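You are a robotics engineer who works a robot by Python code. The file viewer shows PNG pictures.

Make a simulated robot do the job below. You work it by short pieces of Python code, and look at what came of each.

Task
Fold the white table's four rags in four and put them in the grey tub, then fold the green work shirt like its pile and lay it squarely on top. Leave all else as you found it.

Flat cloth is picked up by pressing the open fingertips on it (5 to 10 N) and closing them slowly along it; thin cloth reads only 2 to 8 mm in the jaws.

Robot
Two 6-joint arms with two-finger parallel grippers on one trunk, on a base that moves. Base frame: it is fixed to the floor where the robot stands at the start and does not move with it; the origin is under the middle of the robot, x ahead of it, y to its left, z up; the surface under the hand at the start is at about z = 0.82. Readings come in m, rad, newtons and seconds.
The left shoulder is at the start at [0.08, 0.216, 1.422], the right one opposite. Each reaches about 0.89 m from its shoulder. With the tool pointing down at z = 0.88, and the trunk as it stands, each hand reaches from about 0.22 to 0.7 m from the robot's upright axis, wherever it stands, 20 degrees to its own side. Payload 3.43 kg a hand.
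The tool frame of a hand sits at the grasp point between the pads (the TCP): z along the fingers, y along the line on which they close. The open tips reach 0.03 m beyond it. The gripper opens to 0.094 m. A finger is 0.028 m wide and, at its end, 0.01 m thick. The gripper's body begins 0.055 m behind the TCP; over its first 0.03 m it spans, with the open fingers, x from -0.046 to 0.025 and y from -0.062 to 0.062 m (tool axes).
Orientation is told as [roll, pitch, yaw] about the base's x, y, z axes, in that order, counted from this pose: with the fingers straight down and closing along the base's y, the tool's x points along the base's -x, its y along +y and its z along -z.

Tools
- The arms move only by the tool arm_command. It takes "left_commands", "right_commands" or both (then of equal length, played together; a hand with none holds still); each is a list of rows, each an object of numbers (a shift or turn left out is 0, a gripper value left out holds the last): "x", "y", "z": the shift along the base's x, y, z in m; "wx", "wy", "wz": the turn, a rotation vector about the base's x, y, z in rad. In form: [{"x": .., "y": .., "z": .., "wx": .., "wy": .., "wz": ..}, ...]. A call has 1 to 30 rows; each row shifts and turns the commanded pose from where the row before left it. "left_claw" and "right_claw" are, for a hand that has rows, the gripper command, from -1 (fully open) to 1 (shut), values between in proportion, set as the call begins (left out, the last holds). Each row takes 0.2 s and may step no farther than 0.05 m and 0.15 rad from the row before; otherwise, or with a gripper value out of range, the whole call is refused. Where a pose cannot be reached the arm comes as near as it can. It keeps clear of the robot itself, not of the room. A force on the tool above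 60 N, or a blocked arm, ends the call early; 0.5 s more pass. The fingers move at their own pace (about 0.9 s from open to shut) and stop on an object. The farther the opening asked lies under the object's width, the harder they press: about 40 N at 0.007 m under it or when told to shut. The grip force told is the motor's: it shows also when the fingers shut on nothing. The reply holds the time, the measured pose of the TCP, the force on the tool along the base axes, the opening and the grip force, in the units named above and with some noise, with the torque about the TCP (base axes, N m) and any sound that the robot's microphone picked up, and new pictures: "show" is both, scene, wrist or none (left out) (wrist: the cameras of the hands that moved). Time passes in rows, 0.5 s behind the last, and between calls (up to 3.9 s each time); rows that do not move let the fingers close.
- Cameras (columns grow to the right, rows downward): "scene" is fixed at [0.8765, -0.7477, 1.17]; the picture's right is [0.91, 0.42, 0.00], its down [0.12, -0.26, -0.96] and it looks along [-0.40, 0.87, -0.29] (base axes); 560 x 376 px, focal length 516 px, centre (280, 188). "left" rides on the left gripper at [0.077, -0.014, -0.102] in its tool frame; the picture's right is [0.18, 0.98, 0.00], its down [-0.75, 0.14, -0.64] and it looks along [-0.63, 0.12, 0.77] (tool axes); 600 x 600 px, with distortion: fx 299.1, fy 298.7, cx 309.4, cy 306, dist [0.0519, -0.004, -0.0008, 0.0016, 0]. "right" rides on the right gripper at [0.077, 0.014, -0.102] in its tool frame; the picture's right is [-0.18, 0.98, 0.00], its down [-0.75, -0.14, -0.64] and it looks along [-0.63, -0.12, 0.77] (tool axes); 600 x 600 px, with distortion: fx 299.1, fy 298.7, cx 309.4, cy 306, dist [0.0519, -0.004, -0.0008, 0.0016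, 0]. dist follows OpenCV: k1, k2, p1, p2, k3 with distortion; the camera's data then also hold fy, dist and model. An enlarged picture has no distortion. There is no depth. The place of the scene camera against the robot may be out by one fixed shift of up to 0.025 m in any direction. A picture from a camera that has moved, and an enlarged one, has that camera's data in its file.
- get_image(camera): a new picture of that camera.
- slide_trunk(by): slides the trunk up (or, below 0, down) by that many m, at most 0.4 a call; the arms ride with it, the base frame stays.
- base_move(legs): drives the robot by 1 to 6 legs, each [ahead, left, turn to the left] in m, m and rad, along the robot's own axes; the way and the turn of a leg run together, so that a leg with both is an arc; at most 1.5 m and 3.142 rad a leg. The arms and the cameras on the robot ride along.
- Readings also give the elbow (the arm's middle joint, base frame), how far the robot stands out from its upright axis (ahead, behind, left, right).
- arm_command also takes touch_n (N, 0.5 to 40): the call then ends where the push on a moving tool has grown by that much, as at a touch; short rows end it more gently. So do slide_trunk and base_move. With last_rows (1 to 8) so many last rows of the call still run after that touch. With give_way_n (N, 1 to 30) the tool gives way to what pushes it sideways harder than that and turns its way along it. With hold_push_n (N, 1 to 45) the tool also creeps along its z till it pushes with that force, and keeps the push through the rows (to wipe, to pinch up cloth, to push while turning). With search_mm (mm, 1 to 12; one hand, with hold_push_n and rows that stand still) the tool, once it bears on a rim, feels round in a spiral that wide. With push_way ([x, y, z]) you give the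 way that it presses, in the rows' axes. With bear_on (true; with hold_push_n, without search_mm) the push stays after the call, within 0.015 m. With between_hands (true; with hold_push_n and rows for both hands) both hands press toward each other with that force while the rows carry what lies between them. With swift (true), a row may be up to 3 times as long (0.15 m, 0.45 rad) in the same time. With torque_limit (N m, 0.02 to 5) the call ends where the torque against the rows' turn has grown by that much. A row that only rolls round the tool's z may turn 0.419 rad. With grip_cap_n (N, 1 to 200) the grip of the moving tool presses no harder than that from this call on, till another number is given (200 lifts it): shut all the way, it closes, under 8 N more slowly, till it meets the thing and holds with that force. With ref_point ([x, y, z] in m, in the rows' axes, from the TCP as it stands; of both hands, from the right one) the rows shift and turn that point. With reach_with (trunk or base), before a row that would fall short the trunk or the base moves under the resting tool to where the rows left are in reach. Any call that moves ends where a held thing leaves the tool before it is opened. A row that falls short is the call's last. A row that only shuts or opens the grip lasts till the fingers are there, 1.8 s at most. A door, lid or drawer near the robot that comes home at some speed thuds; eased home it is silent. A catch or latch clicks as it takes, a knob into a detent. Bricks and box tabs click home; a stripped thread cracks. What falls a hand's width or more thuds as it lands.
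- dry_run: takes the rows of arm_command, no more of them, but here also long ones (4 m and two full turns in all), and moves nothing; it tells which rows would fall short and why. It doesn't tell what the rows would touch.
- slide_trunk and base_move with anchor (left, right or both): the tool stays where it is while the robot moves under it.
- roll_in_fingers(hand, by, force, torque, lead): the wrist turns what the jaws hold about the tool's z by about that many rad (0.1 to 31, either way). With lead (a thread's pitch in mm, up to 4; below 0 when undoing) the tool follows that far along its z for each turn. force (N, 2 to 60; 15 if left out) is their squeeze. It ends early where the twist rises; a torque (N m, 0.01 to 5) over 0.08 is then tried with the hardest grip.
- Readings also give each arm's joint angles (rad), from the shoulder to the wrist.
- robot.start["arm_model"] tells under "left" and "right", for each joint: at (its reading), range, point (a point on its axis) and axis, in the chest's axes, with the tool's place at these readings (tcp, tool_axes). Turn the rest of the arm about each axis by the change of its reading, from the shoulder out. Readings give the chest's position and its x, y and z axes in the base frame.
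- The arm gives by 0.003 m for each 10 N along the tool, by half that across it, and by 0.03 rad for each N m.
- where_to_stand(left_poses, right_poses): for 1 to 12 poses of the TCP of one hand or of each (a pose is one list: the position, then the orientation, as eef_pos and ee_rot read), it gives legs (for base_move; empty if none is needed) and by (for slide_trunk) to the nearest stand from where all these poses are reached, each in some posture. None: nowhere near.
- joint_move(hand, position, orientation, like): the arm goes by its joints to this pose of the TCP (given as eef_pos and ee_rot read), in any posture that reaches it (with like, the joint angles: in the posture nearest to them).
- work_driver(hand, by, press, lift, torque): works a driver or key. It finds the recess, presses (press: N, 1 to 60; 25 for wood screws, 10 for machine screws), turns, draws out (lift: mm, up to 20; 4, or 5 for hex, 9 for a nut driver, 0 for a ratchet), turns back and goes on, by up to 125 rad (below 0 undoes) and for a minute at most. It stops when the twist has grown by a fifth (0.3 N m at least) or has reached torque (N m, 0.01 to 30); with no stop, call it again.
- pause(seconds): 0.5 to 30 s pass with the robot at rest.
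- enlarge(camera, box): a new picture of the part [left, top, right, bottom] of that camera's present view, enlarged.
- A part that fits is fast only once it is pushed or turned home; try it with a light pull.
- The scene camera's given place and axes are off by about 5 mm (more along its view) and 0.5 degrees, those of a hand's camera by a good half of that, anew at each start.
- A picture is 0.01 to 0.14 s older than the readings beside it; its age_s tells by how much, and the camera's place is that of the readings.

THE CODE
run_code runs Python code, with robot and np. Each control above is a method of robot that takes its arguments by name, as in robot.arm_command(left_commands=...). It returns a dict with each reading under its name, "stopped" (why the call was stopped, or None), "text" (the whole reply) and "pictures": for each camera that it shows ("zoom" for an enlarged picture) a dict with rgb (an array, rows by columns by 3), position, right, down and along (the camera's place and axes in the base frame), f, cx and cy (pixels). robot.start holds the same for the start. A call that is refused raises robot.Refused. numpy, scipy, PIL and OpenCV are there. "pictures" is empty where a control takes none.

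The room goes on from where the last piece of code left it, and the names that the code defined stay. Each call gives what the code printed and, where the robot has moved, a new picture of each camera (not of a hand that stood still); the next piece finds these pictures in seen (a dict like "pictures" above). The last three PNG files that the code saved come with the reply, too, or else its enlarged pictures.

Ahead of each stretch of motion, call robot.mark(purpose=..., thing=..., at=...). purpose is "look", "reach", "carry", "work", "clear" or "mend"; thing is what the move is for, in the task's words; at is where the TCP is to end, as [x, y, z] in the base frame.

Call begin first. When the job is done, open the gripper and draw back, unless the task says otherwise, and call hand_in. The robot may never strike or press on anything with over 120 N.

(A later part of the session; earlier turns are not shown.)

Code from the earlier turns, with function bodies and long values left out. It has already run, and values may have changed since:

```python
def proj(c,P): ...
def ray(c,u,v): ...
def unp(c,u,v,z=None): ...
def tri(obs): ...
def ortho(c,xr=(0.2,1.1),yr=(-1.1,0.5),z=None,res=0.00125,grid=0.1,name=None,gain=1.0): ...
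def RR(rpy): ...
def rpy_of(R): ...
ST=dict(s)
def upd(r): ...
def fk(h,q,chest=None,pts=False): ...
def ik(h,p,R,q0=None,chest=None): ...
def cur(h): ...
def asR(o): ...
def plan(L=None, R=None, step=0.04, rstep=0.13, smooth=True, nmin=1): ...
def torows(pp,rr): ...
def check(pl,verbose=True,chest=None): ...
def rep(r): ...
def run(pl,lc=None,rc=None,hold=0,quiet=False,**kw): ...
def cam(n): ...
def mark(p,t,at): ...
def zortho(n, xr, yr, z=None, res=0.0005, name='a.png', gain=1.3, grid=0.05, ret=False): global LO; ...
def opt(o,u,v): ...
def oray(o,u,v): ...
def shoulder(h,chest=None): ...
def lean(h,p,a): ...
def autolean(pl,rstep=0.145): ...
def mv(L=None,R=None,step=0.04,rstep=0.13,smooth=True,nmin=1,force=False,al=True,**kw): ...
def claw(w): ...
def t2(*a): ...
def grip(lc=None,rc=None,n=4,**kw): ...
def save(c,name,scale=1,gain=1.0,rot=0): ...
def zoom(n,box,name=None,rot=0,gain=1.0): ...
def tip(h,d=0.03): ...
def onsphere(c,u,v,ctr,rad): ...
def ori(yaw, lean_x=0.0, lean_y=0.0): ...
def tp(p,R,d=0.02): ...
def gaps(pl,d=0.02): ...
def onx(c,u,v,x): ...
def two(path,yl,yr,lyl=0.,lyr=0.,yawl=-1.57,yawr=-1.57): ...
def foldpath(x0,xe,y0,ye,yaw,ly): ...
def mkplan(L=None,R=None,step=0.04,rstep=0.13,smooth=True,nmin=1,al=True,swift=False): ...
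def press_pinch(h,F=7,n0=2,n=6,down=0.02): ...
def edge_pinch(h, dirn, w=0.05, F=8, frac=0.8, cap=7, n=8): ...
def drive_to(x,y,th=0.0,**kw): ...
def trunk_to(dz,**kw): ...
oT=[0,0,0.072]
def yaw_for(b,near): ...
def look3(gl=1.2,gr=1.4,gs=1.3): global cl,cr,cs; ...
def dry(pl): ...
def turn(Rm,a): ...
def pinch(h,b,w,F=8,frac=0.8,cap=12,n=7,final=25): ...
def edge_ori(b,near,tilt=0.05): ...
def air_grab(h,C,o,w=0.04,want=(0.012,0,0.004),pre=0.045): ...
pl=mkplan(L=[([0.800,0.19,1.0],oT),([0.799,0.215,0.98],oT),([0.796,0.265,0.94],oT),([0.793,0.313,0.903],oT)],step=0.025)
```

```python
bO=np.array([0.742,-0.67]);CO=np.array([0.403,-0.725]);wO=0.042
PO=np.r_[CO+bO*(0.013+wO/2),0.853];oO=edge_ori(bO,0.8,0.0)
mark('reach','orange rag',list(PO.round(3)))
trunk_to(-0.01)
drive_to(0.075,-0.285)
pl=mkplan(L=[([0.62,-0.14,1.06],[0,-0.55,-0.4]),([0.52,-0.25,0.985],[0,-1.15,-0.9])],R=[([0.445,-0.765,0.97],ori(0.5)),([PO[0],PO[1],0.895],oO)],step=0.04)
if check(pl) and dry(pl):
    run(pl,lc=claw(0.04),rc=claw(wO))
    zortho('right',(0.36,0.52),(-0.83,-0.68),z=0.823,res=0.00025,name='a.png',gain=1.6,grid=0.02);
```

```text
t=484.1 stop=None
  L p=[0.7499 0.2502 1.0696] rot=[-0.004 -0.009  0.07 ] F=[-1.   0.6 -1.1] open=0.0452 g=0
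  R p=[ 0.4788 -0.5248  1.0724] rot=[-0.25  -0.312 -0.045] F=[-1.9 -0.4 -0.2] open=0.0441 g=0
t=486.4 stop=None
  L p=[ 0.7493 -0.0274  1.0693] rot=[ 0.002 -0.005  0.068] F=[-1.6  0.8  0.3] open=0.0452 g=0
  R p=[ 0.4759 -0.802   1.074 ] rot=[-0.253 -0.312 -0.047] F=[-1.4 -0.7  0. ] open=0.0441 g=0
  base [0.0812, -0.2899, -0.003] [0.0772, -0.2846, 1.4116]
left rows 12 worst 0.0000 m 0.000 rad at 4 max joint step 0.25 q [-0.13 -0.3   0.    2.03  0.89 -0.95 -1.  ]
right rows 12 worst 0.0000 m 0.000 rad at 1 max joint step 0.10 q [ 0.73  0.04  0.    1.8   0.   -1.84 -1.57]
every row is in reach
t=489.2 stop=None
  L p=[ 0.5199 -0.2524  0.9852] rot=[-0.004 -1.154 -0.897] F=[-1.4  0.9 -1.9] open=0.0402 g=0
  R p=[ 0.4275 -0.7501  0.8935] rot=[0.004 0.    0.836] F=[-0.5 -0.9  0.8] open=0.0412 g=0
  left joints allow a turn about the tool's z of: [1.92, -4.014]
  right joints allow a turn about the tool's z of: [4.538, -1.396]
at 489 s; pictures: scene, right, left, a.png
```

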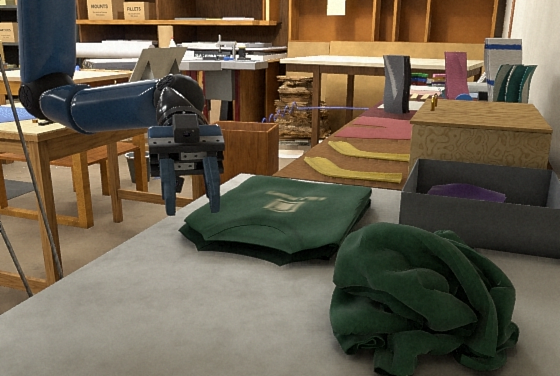

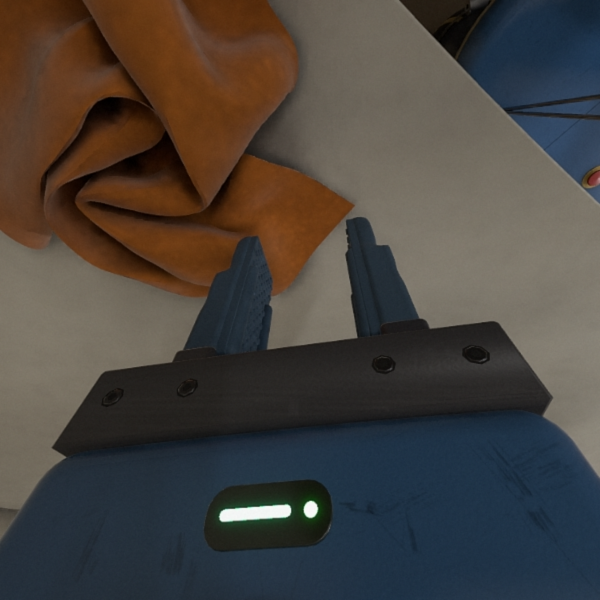

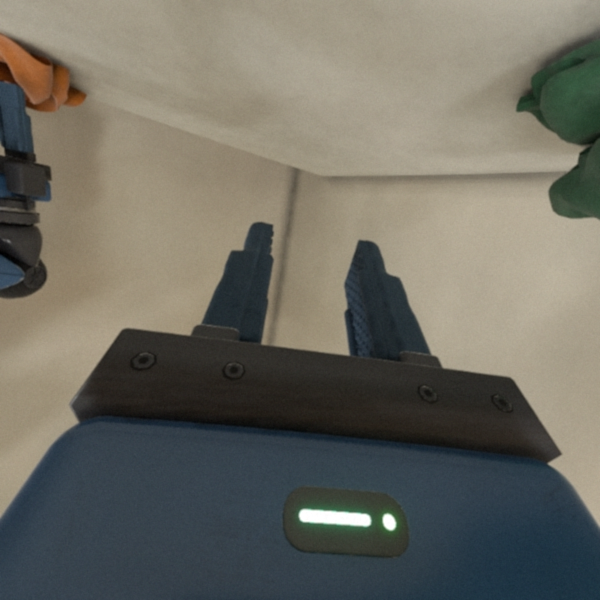

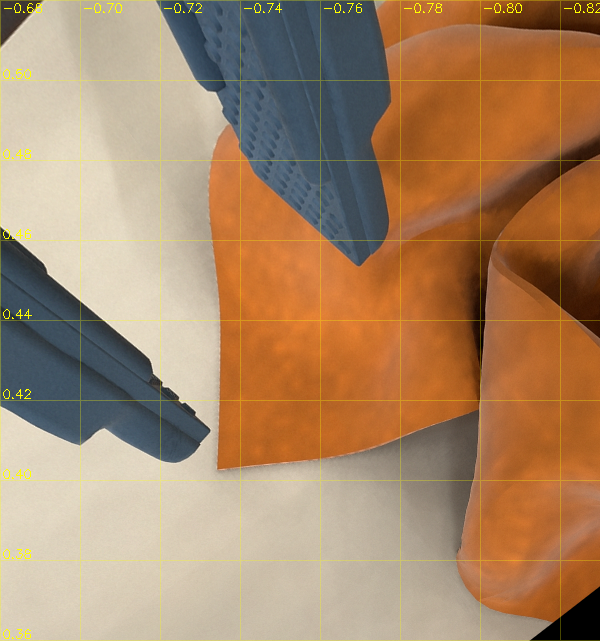

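```python
CO=np.array([0.403,-0.734]);PO=np.r_[CO+bO*(0.013+wO/2),0.854]
mv(R=[(PO,oO)],step=0.025)
pinch('right',bO,wO,F=8,frac=-0.7)
mark('work','orange rag',[0.66,-0.44,1.195])
p,Rm=cur('right');mv(R=[(p+[0,0.005,0.05],Rm)],step=0.025)
zoom('right',[220,130,400,310],'a.png',gain=1.8);
```

```text
t=490.1 stop=None
  L p=[ 0.5201 -0.252   0.9854] rot=[-0.005 -1.152 -0.895] F=[-1.1  0.4 -3. ] open=0.0402 g=0
  R p=[ 0.4288 -0.7567  0.855 ] rot=[0.002 0.    0.834] F=[-1.3 -1.1  1.8] open=0.0412 g=0
  right joints allow a turn about the tool's z of: [4.538, -1.396]
  slow close 0.0 [ 1.3 -3.3  7.6] [ 0.4207 -0.7495  0.8535] None
t=494.8 stop=None
  L p=[ 0.5199 -0.2518  0.9854] rot=[-0.005 -1.152 -0.895] F=[-1.2  0.7 -3. ] open=0.0402 g=0
  R p=[ 0.4206 -0.7495  0.8535] rot=[-0.012  0.     0.834] F=[ 1.2 -3.5  7.4] open=0.0000 g=0
  right joints allow a turn about the tool's z of: [4.538, -1.396]
t=495.9 stop=None
  L p=[ 0.5202 -0.2523  0.9854] rot=[-0.005 -1.152 -0.895] F=[-2.   0.4 -2.7] open=0.0402 g=0
  R p=[ 0.4192 -0.7426  0.8999] rot=[-0.005  0.     0.834] F=[ 0.1 -0.5 -0.1] open=0.0000 g=0
  right joints allow a turn about the tool's z of: [4.538, -1.396]
at 496 s; pictures: scene, right, a.png
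```

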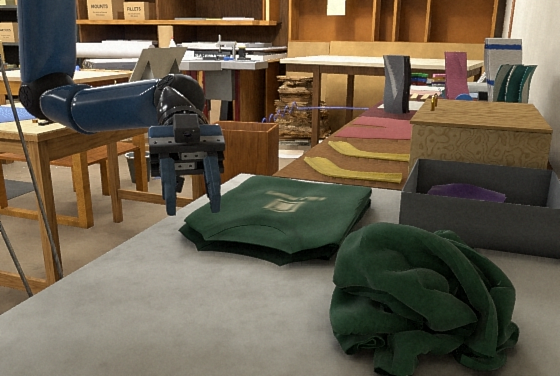

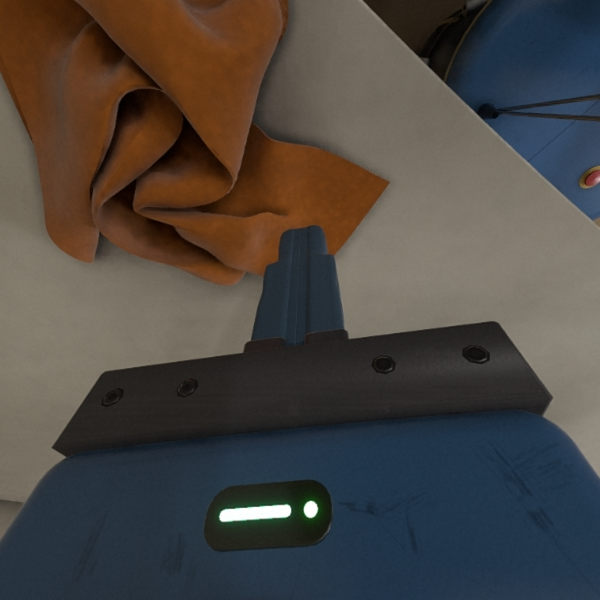

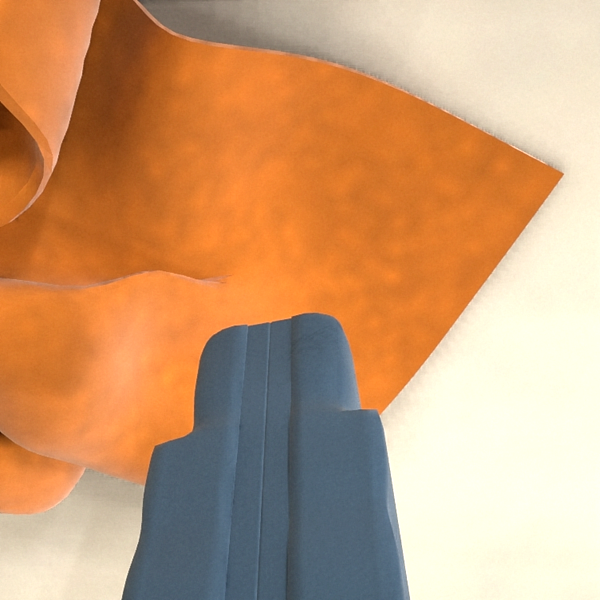

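```python
zortho('right',(0.34,0.50),(-0.82,-0.67),z=0.823,res=0.00025,name='a.png',gain=1.6,grid=0.02);
```

```text
at 496 s; pictures: a.png
```

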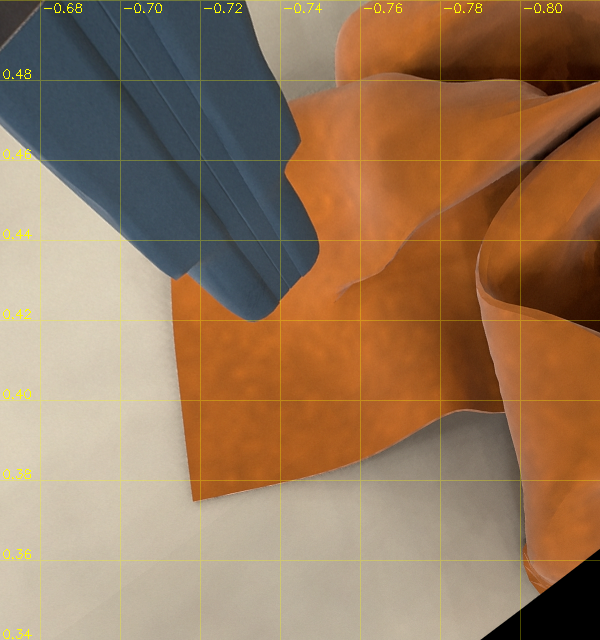

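```python
bO=np.array([0.806,-0.59]);CO=np.array([0.375,-0.718]);wO=0.040
oO=edge_ori(bO,0.8,0.02);PO=np.r_[CO+bO*(0.016+wO/2),0.854]
mark('mend','orange rag',list(PO.round(3)))
mv(R=[(PO+[0.003,0,0.028],oO),(PO,oO)],step=0.015,rc=claw(wO))
zortho('right',(0.34,0.50),(-0.82,-0.67),z=0.823,res=0.00025,name='a.png',gain=1.6,grid=0.02);
pinch('right',bO,wO,F=9,frac=-0.3)
zoom('right',[220,130,400,310],'b.png',gain=1.8);
```

```text
t=497.1 stop=None
  L p=[ 0.5202 -0.2523  0.9854] rot=[-0.005 -1.152 -0.895] F=[-1.7  0.3 -2.7] open=0.0402 g=0
  R p=[ 0.4041 -0.7398  0.8538] rot=[-0.016 -0.004  0.937] F=[-0.4 -0.5  3.5] open=0.0400 g=0
  right joints allow a turn about the tool's z of: [4.712, -1.222]
  slow close 0.0 [ 1.1 -1.3  8.1] [ 0.4013 -0.7374  0.8535] None
t=504.2 stop=None
  L p=[ 0.52   -0.2518  0.9855] rot=[-0.005 -1.152 -0.895] F=[-1.8  0.5 -3.1] open=0.0402 g=0
  R p=[ 0.4013 -0.7374  0.8535] rot=[-0.023  0.002  0.944] F=[ 1.  -1.4  8. ] open=0.0000 g=1
  right joints allow a turn about the tool's z of: [4.712, -1.222]
at 504 s; pictures: scene, right, a.png, b.png
```

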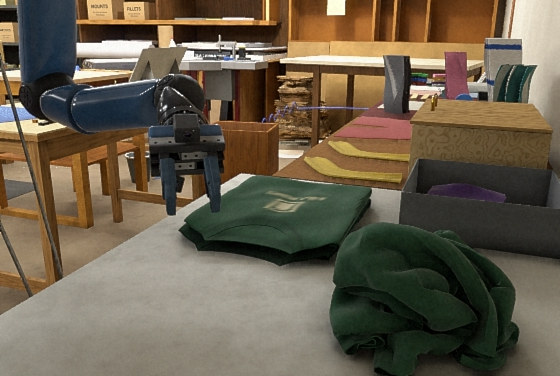

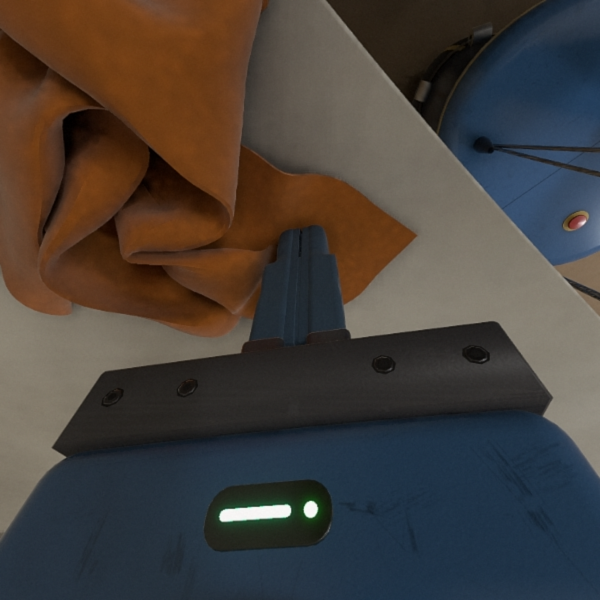

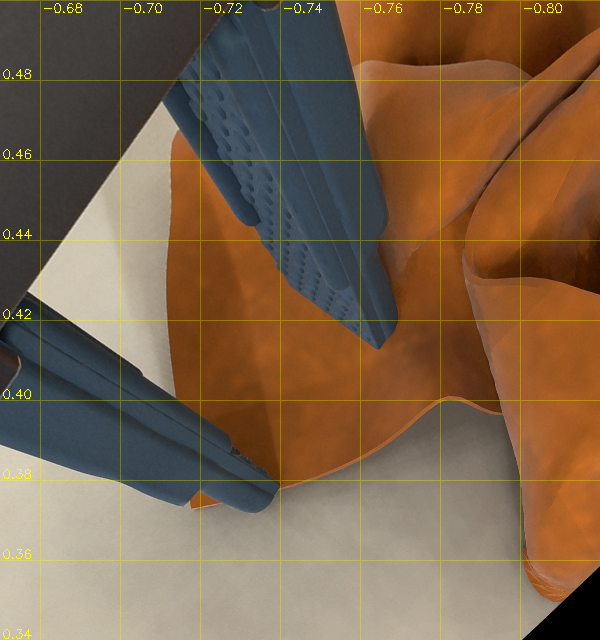

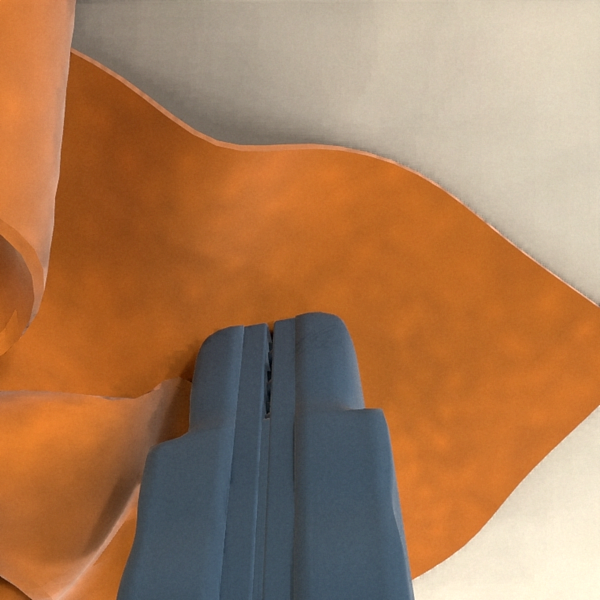

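```python
zortho('right',(0.32,0.48),(-0.82,-0.67),z=0.823,res=0.00025,name='a.png',gain=1.8,grid=0.02);
print(cur('right'))
```

```text
(array([ 0.4013, -0.7374,  0.8535]), array([[-0.58655191, -0.80972355,  0.01745351],
       [-0.80990917,  0.58636069, -0.01510892],
       [ 0.002     , -0.02299793, -0.99973351]]))
at 504 s; pictures: a.png
```

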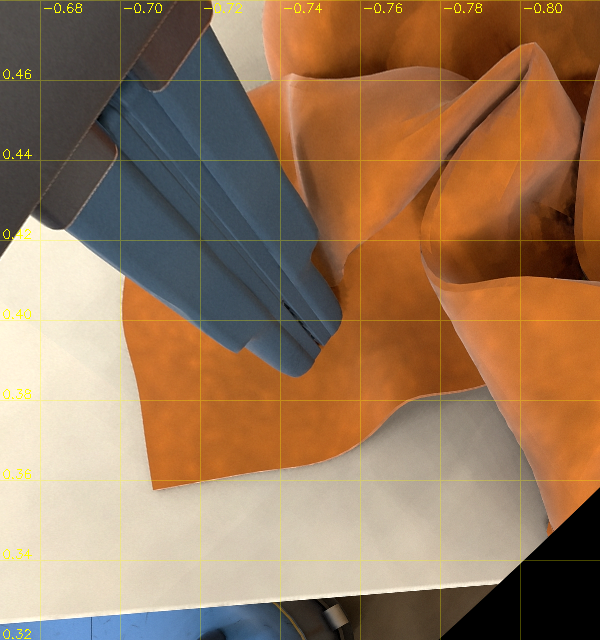

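```python
bO=np.array([0.81,-0.586]);CO=np.array([0.3575,-0.708]);wO=0.040
oO=edge_ori(bO,0.8,0.03);PO=np.r_[CO+bO*(0.025+wO/2),0.855]
mark('mend','orange rag',list(PO.round(3)))
p,Rm=cur('right')
mv(R=[(p+[0,0,0.012],oO)],step=0.02)
mv(R=[(PO+[0,0,0.012],oO)],step=0.02,rc=claw(wO),hold=1)
mv(R=[(PO,oO)],step=0.02)
zortho('right',(0.32,0.48),(-0.82,-0.67),z=0.823,res=0.00025,name='a.png',gain=1.8,grid=0.02);
pinch('right',bO,wO,F=9,frac=0.0)
zoom('right',[220,130,400,310],'b.png',gain=1.8);
```

```text
t=504.8 stop=None
  L p=[ 0.5202 -0.2525  0.9854] rot=[-0.005 -1.152 -0.895] F=[-1.   0.7 -2.6] open=0.0402 g=0
  R p=[ 0.4008 -0.7367  0.8612] rot=[-0.024  0.003  0.944] F=[-0.6 -0.1 -0.3] open=0.0000 g=0
  right joints allow a turn about the tool's z of: [4.712, -1.222]
t=505.7 stop=None
  L p=[ 0.5203 -0.2523  0.9854] rot=[-0.005 -1.152 -0.895] F=[-0.9  0.6 -3.1] open=0.0402 g=0
  R p=[ 0.3941 -0.7341  0.8671] rot=[-0.028 -0.005  0.944] F=[-0.4 -1.1 -0.3] open=0.0400 g=0
  right joints allow a turn about the tool's z of: [4.712, -1.222]
t=506.4 stop=None
  L p=[ 0.5202 -0.2523  0.9854] rot=[-0.005 -1.152 -0.895] F=[-1.   0.6 -3.1] open=0.0402 g=0
  R p=[ 0.3934 -0.7347  0.8551] rot=[-0.028 -0.005  0.944] F=[-0.8 -0.5  1.7] open=0.0400 g=0
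  right joints allow a turn about the tool's z of: [4.712, -1.222]
  slow close 0.0 [ 0.4 -1.6  6.9] [ 0.3941 -0.7352  0.8543] None
t=511.3 stop=None
  L p=[ 0.52   -0.2518  0.9855] rot=[-0.005 -1.152 -0.895] F=[-0.8  0.8 -3. ] open=0.0402 g=0
  R p=[ 0.3941 -0.7353  0.8542] rot=[-0.04  -0.005  0.944] F=[ 0.5 -1.3  7.4] open=0.0000 g=10
  right joints allow a turn about the tool's z of: [4.712, -1.222]
at 511 s; pictures: scene, right, a.png, b.png
```

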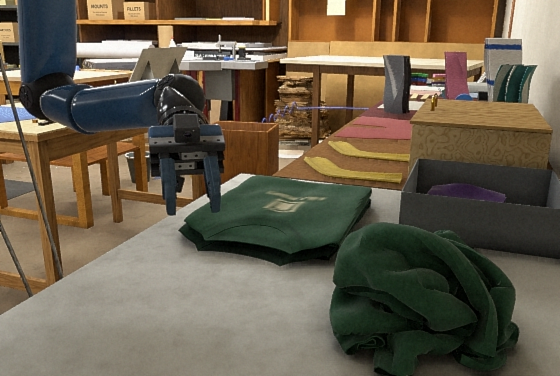

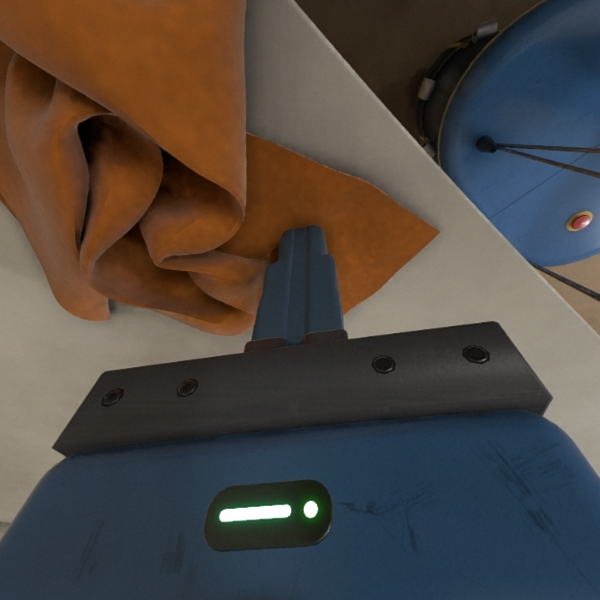

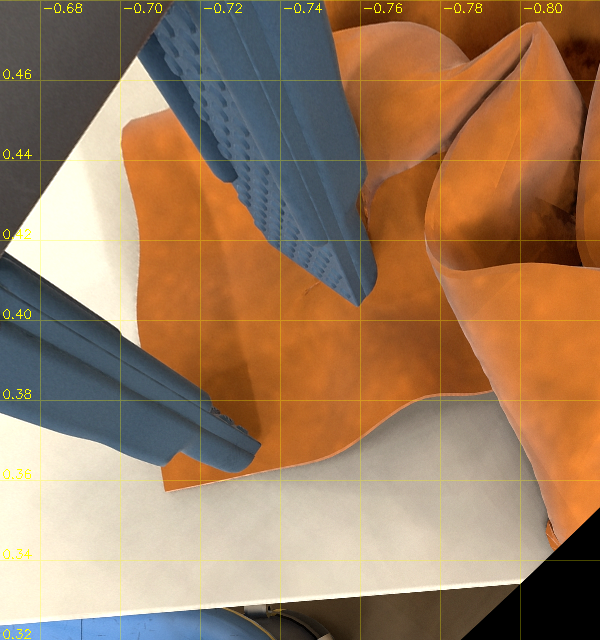

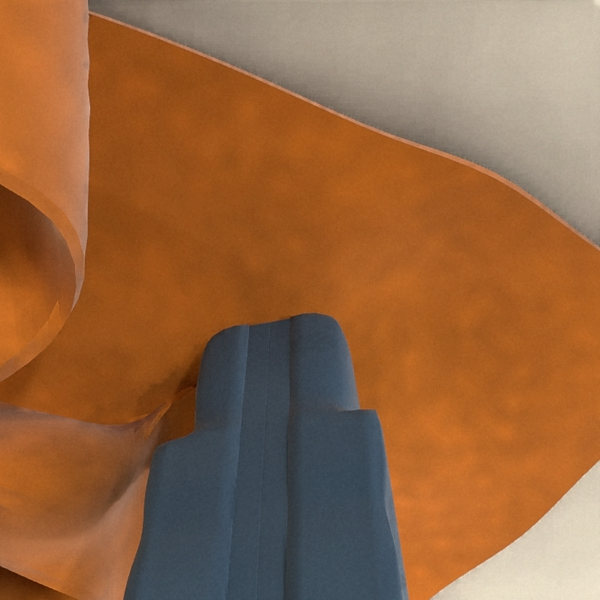

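```python
zortho('right',(0.31,0.47),(-0.82,-0.67),z=0.823,res=0.00025,name='a.png',gain=1.8,grid=0.02);
zoom('left',[0,20,120,140],'b.png',gain=1.5);
print(ST['right_ft_torque'],ST['right_joint angles'])
```

```text
[0.33, -0.34, 0.02] [0.778, -0.087, 0.0, 1.81, 0.012, -1.684, -1.724]
at 511 s; pictures: a.png, b.png
```

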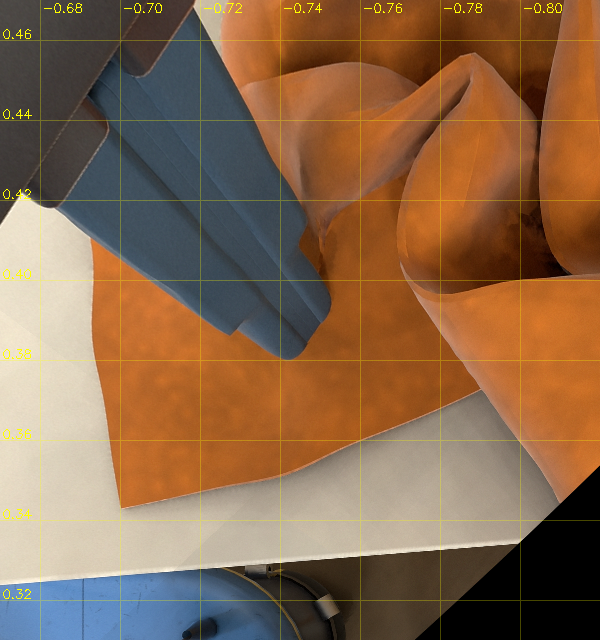

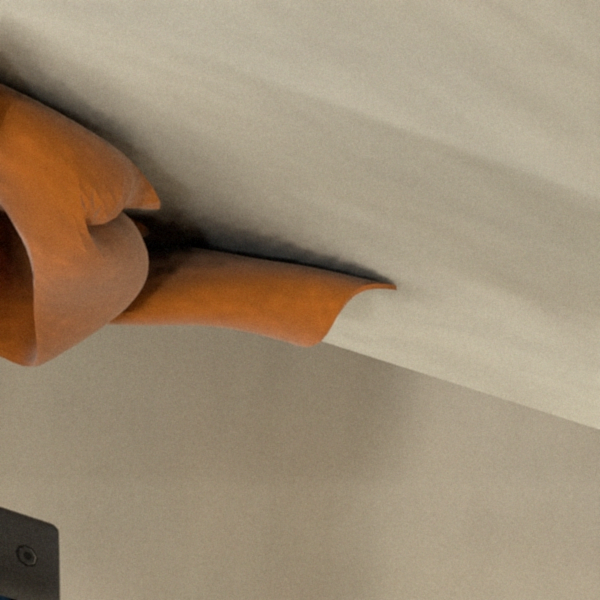

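```python
bO=np.array([0.24,-0.97]);CO=np.array([0.343,-0.700]);wO=0.042
oO=edge_ori(bO,0.3,0.0);PO=np.r_[CO+bO*(0.015+wO/2)+np.array([0.97,0.24])*0.017,0.854]
mark('mend','orange rag',list(PO.round(3)))
p,Rm=cur('right')
mv(R=[(p+[0,0,0.014],Rm)],step=0.02)
mv(R=[(PO+[0,0.003,0.02],oO),(PO,oO)],step=0.02,rc=claw(wO))
zortho('right',(0.31,0.47),(-0.82,-0.67),z=0.823,res=0.00025,name='a.png',gain=1.8,grid=0.02);
print(ST['right_ft_torque'])
```

```text
t=512.0 stop=None
  L p=[ 0.5201 -0.2524  0.9855] rot=[-0.005 -1.152 -0.895] F=[-1.8  0.1 -2.8] open=0.0402 g=0
  R p=[ 0.3932 -0.7342  0.8649] rot=[-0.033 -0.004  0.944] F=[-1.3 -0.9 -0.5] open=0.0000 g=10
  right joints allow a turn about the tool's z of: [4.712, -1.222]
t=513.8 stop=None
  L p=[ 0.5202 -0.2524  0.9854] rot=[-0.005 -1.152 -0.895] F=[-1.7  0.2 -2.6] open=0.0402 g=0
  R p=[ 0.368  -0.7312  0.8541] rot=[0.002 0.004 0.241] F=[-0.6 -0.8  0.7] open=0.0417 g=0
  right joints allow a turn about the tool's z of: [4.014, -1.92]
[0.14, -0.21, 0.04]
at 514 s; pictures: scene, right, a.png
```

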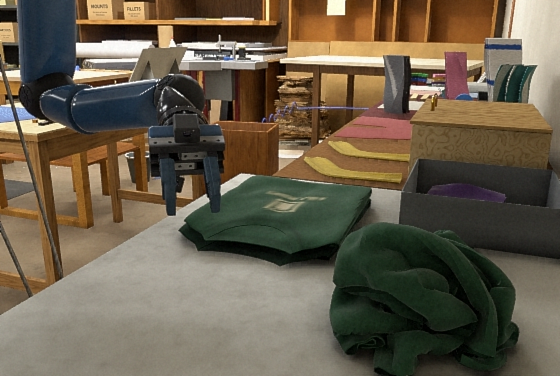

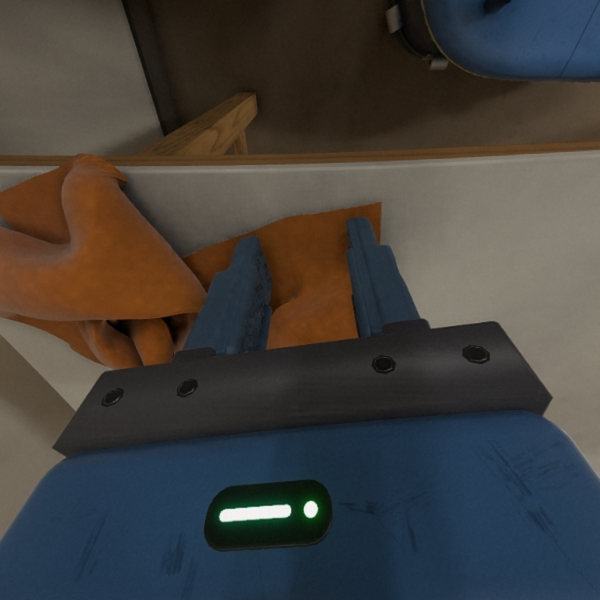

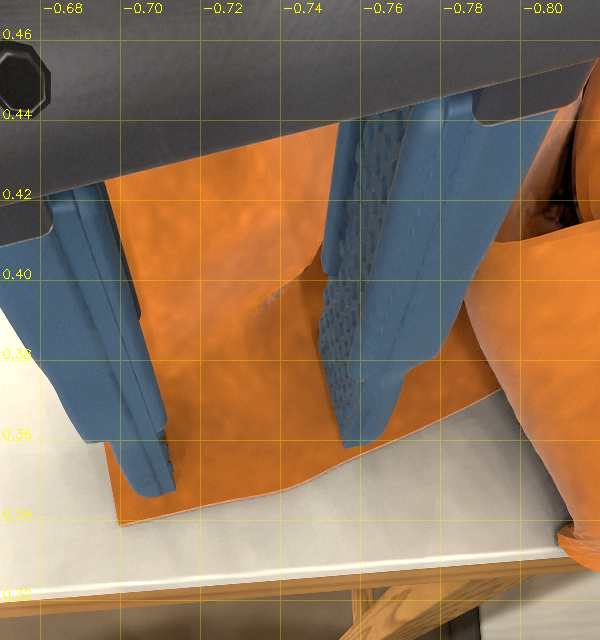

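```python
pinch('right',bO,wO,F=8,frac=-0.4)
print(ST['right_ft_torque'])
zoom('right',[220,130,400,310],'b.png',gain=1.8);
```

```text
slow close 0.0022 [ 0.3 -3.2  7.6] [ 0.3667 -0.7257  0.8519] None
t=519.0 stop=None
  L p=[ 0.5197 -0.2518  0.9855] rot=[-0.005 -1.152 -0.895] F=[-2.   0.  -3.1] open=0.0402 g=0
  R p=[ 0.3668 -0.7259  0.8518] rot=[-0.002 -0.002  0.243] F=[-0.5 -3.   9.9] open=0.0021 g=23
  right joints allow a turn about the tool's z of: [4.014, -1.92]
[0.31, -0.07, 0.05]
at 519 s; pictures: scene, right, b.png
```

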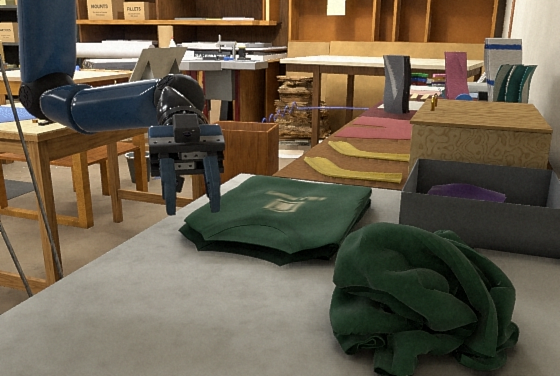

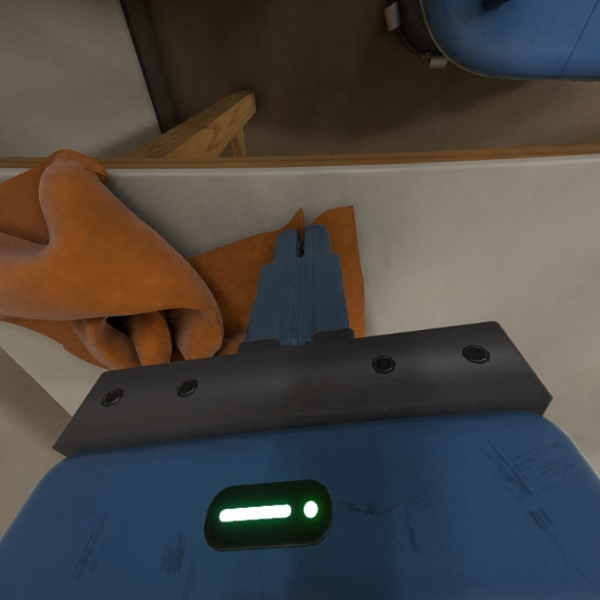

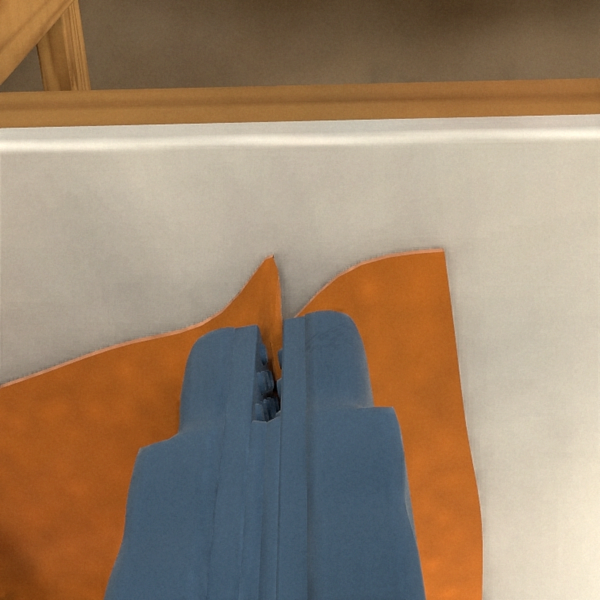

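```python
mark('work','orange rag',[0.66,-0.44,1.2])
pl=mkplan(R=[([0.385,-0.72,0.91],ori(0.3)),([0.49,-0.67,1.07],ori(0.8,0.2)),([0.61,-0.53,1.2],ori(1.3,0.55)),([0.66,-0.44,1.205],ori(1.57,0.6))],step=0.04)
if check(pl) and dry(pl): run(pl)
```

```text
right rows 15 worst 0.0000 m 0.000 rad at 10 max joint step 0.12 q [-0.16  0.46  0.    2.17 -0.1  -1.96 -1.48]
every row is in reach
t=522.6 stop=None
  L p=[ 0.5199 -0.2525  0.9855] rot=[-0.005 -1.152 -0.897] F=[-2.9  1.6 -4.5] open=0.0402 g=0
  R p=[ 0.6595 -0.439   1.2016] rot=[-0.675 -0.012  1.566] F=[-1.8  0.  -1. ] open=0.0021 g=24
  right joints allow a turn about the tool's z of: [4.363, -1.396]
at 523 s; pictures: scene, right
```

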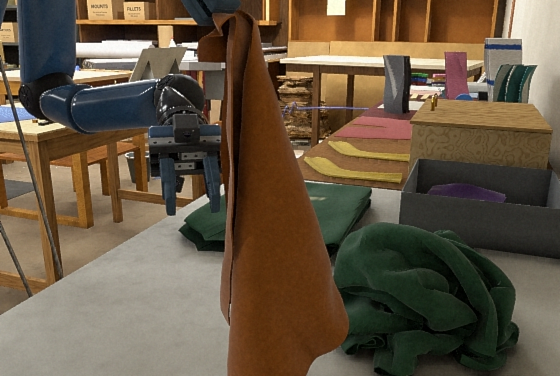

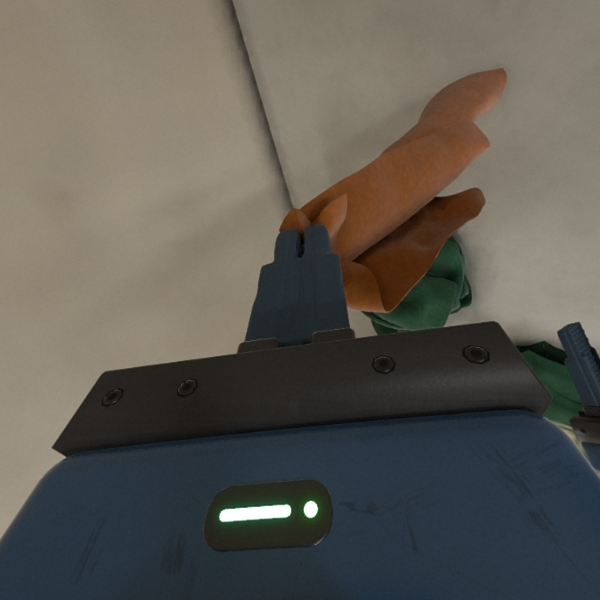

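```python
look3()
```

```text
at 524 s; pictures: a.png, b.png, c.png
```

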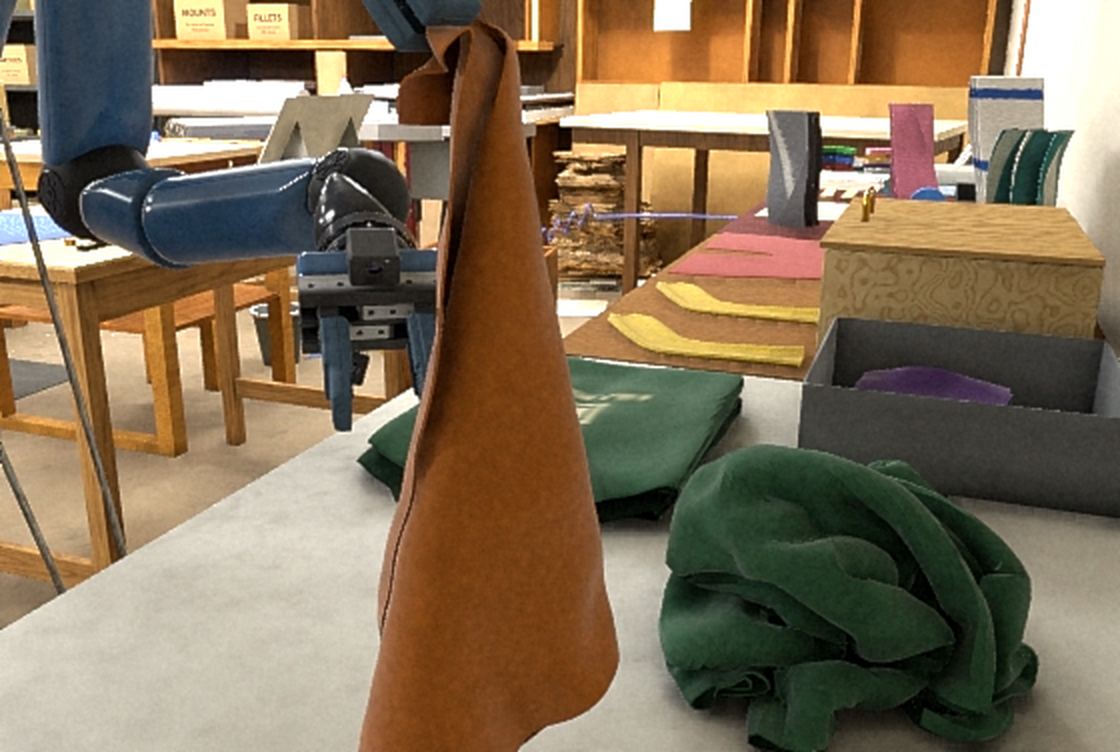

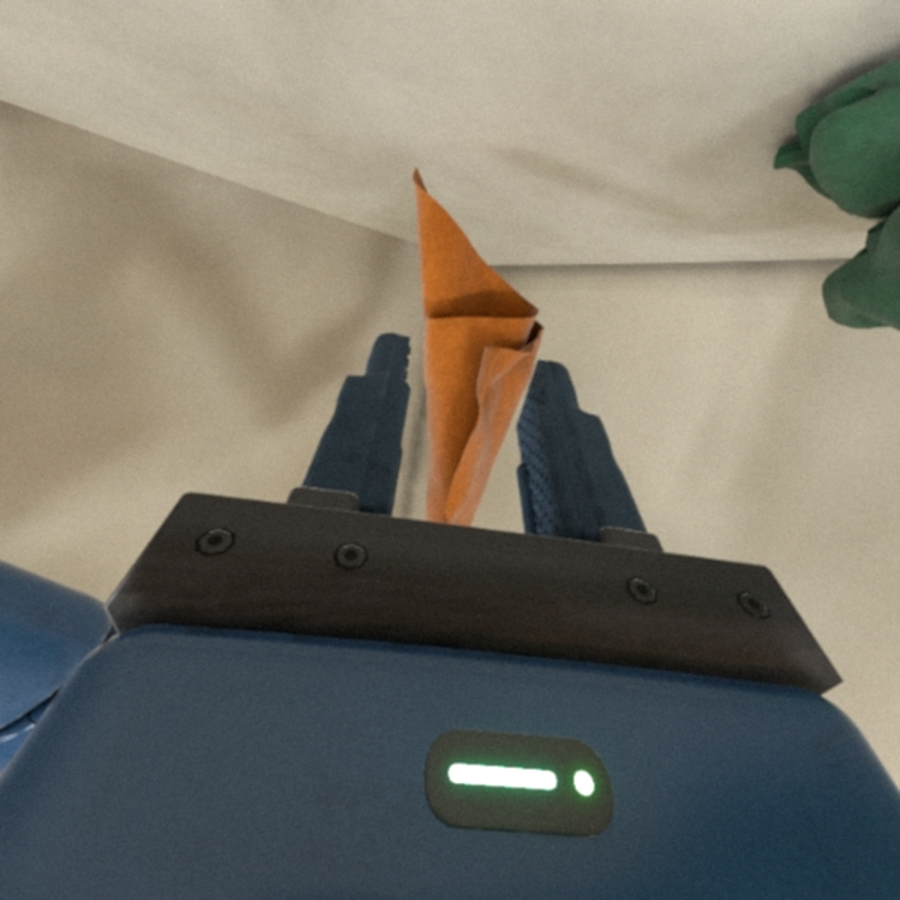

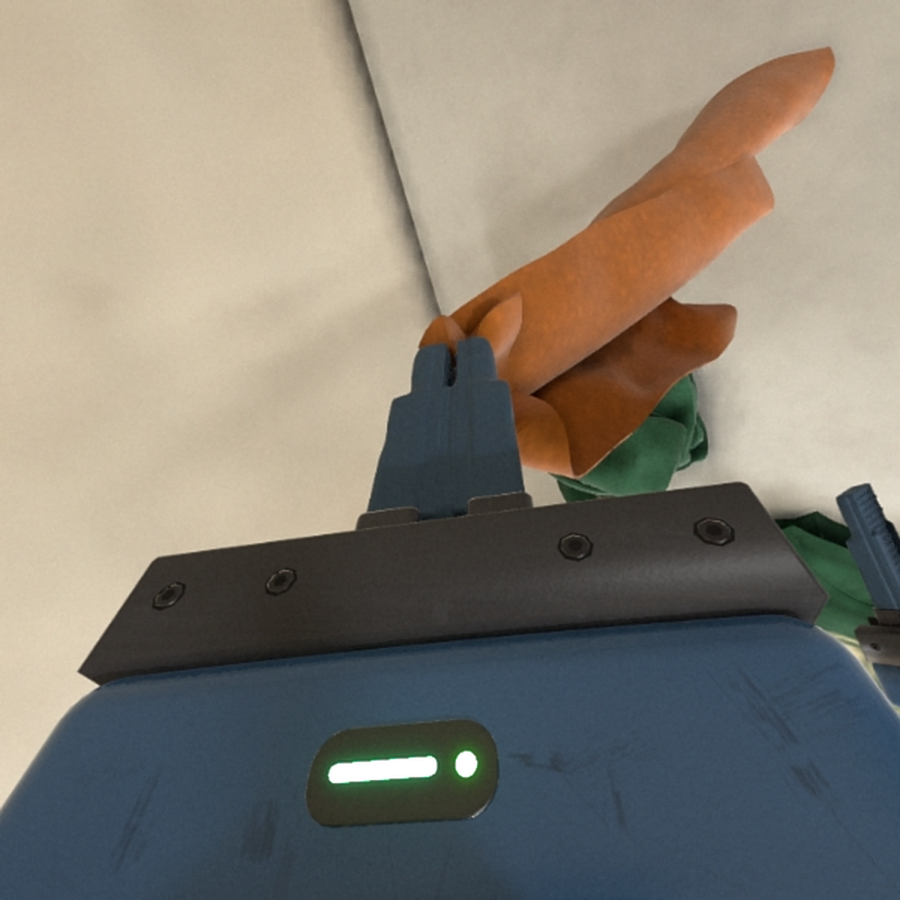

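```python
ZL=zoom('left',[250,170,390,310],'a.png',rot=0,gain=1.5)
ZR=zoom('right',[330,60,570,330],'b.png',gain=1.5)
ZS=zoom('scene',[170,0,370,376],'c.png',gain=1.4)
print(ZL['rgb'].shape,ZR['rgb'].shape,ZS['rgb'].shape)
```

```text
(600, 600, 3) (600, 600, 3) (376, 560, 3)
at 529 s; pictures: a.png, b.png, c.png
```

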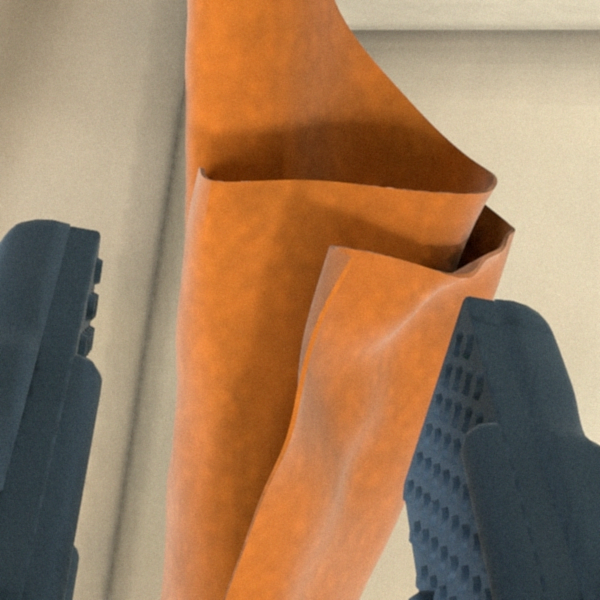

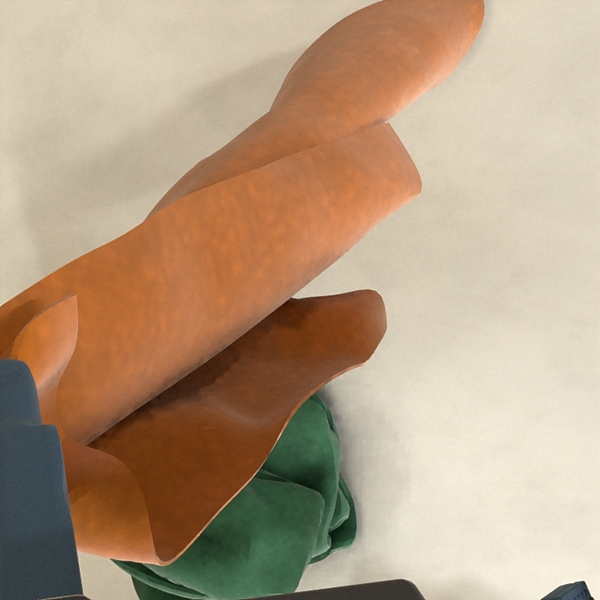

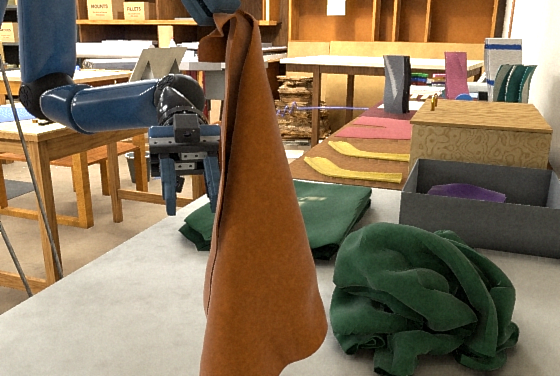

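```python
ZL=zoom('left',[290,205,380,295],'a.png',rot=0,gain=1.5)
ZR=zoom('right',[430,160,510,270],'b.png',gain=1.8)
ZL0=zoom('left',[250,170,390,310]);ZR0=zoom('right',[330,60,570,330])
for l in ((330,245),(348,247),(514,232),(450,272),(200,168),(497,180)):
    print(l,[(r,)+tuple(np.round(tri([(ZL0,*l),(ZR0,*r)])[0],3))+(round(tri([(ZL0,*l),(ZR0,*r)])[1][0]*1000,1),) for r in ((365,363),(385,325),(377,291),(388,122),(421,192))if tri([(ZL0,*l),(ZR0,*r)])[1][0]<0.004])
```

```text
(330, 245) [((385, 325), np.float64(0.649), np.float64(-0.369), np.float64(0.958), 3.1), ((377, 291), np.float64(0.657), np.float64(-0.38), np.float64(0.957), 0.1)]
(348, 247) [((385, 325), np.float64(0.65), np.float64(-0.367), np.float64(0.957), 1.4), ((377, 291), np.float64(0.658), np.float64(-0.378), np.float64(0.956), 1.8)]
(514, 232) [((365, 363), np.float64(0.662), np.float64(-0.337), np.float64(0.945), 3.7)]
(450, 272) [((365, 363), np.float64(0.657), np.float64(-0.346), np.float64(0.957), 1.3)]
(200, 168) [((388, 122), np.float64(0.665), np.float64(-0.441), np.float64(0.944), 0.5), ((421, 192), np.float64(0.648), np.float64(-0.417), np.float64(0.945), 2.3)]
(497, 180) [((365, 363), np.float64(0.66), np.float64(-0.338), np.float64(0.938), 1.2)]
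at 529 s; pictures: a.png, b.png
```

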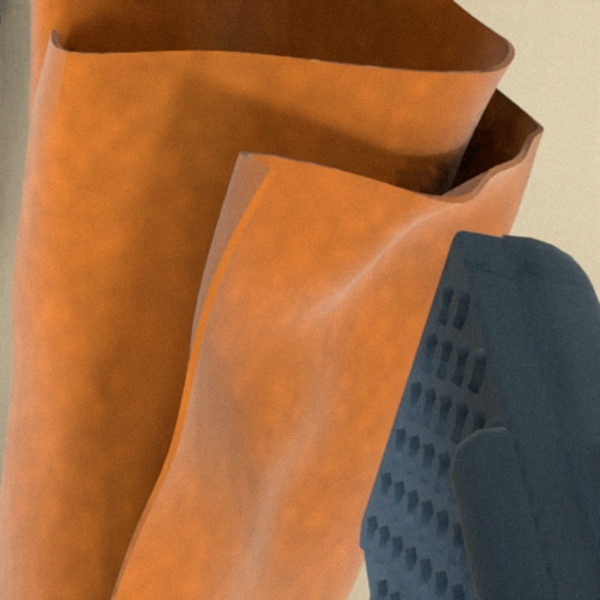

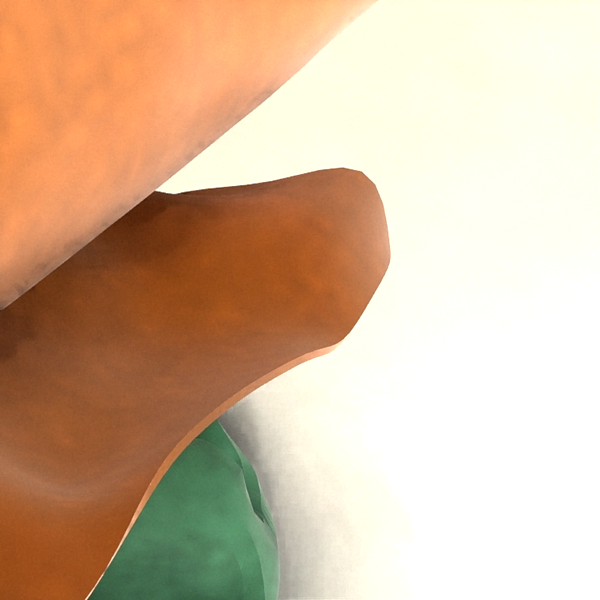

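```python
for l,r in (((268,168),(340,345)),((242,153),(365,175)),((445,197),(175,193))):
    print(tri([(ZL,*l),(ZR,*r)]))
# edge e1: match by epipolar
def match(ca,pa,cb,curve):
    curve=np.array(curve,float);best=None
    for i in range(len(curve)-1):
        for t in np.linspace(0,1,21):
            q=curve[i]*(1-t)+curve[i+1]*t;p,e=tri([(ca,*pa),(cb,*q)])
            if best is None or e[0]<best[1]: best=(p.round(4),e[0],q.round())
    return best
cv=[(365,363),(330,378),(300,405),(262,465),(215,520),(170,563)]
for l in ((347,265),(320,320),(303,375),(295,420),(268,480),(228,598)): print(l,match(ZL0,l,ZR0,cv))
print(cur('left'),tip('right',0.03))
```

```text
(array([ 0.6495339 , -0.35895241,  0.96234267]), [0.008227843749915772, 0.008227843749915848])
(array([ 0.65678201, -0.38121546,  0.95728082]), [0.0002585718471103663, 0.000258571847110275])
(array([ 0.69103936, -0.3723205 ,  0.95692077]), [0.0030821743685692125, 0.00308217436856939])
(347, 265) (array([ 0.6495, -0.358 ,  0.9639]), 0.007860053088249743, array([365., 363.]))
(320, 320) (array([ 0.6478, -0.3632,  0.9761]), 0.006393946058404583, array([365., 363.]))
(303, 375) (array([ 0.6468, -0.3673,  0.9878]), 0.003985942718131813, array([365., 363.]))
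(295, 420) (array([ 0.6464, -0.37  ,  0.9972]), 0.0014222021651441703, array([365., 363.]))
(268, 480) (array([ 0.6452, -0.3758,  1.012 ]), 7.0168951681277e-05, array([362., 364.]))
(228, 598) (array([ 0.6482, -0.385 ,  1.045 ]), 0.00014559164854069032, array([324., 383.]))
(array([ 0.5199, -0.2525,  0.9855]), array([[-0.2537391 ,  0.78429895,  0.5661198 ],
       [ 0.31778879,  0.62037974, -0.71703505],
       [-0.91357909, -0.0020333 , -0.40665601]])) [ 0.67824805 -0.43880887  1.17818048]
at 529 s; pictures: none, as the robot has not moved
```

```python
for l in ((215,180),(300,180),(400,190),(480,192)): print(unp(ZL0,*l,0.944).round(3))
mark('reach','orange rag',[0.645,-0.368,0.97])
air_grab('left',np.array([0.649,-0.371,0.957]),[0,-1.08,-0.65],w=0.034)
```

```text
[ 0.712 -0.489  0.944]
[ 0.643 -0.38   0.944]
[ 0.629 -0.338  0.944]
[ 0.604 -0.299  0.944]
left rows 9 worst 0.0000 m 0.000 rad at 1 max joint step 0.12 q [-0.5   0.12  0.    1.6   0.22 -0.65 -0.25]
every row is in reach
t=531.7 stop=None
  L p=[ 0.6512 -0.3723  0.9691] rot=[ 0.016 -1.079 -0.665] F=[-2.5  3.5 -3. ] open=0.0342 g=0
  R p=[ 0.6603 -0.4392  1.2012] rot=[-0.674 -0.012  1.564] F=[-1.8 -0.2 -1.3] open=0.0021 g=23
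  left joints allow a turn about the tool's z of: [2.793, -3.142]
t=534.9 stop=None
  L p=[ 0.6503 -0.3722  0.9696] rot=[ 0.014 -1.079 -0.661] F=[-3.2  2.2 -1.9] open=0.0055 g=21
  R p=[ 0.6598 -0.4391  1.2014] rot=[-0.675 -0.012  1.564] F=[-1.9 -0.2 -1.1] open=0.0021 g=24
  left joints allow a turn about the tool's z of: [2.793, -3.142]
gap 0.23395514292501232 [-0.499, 0.113, 0.0, 1.606, 0.208, -0.656, -0.241]
at 535 s; pictures: scene, left, a.png, b.png
```

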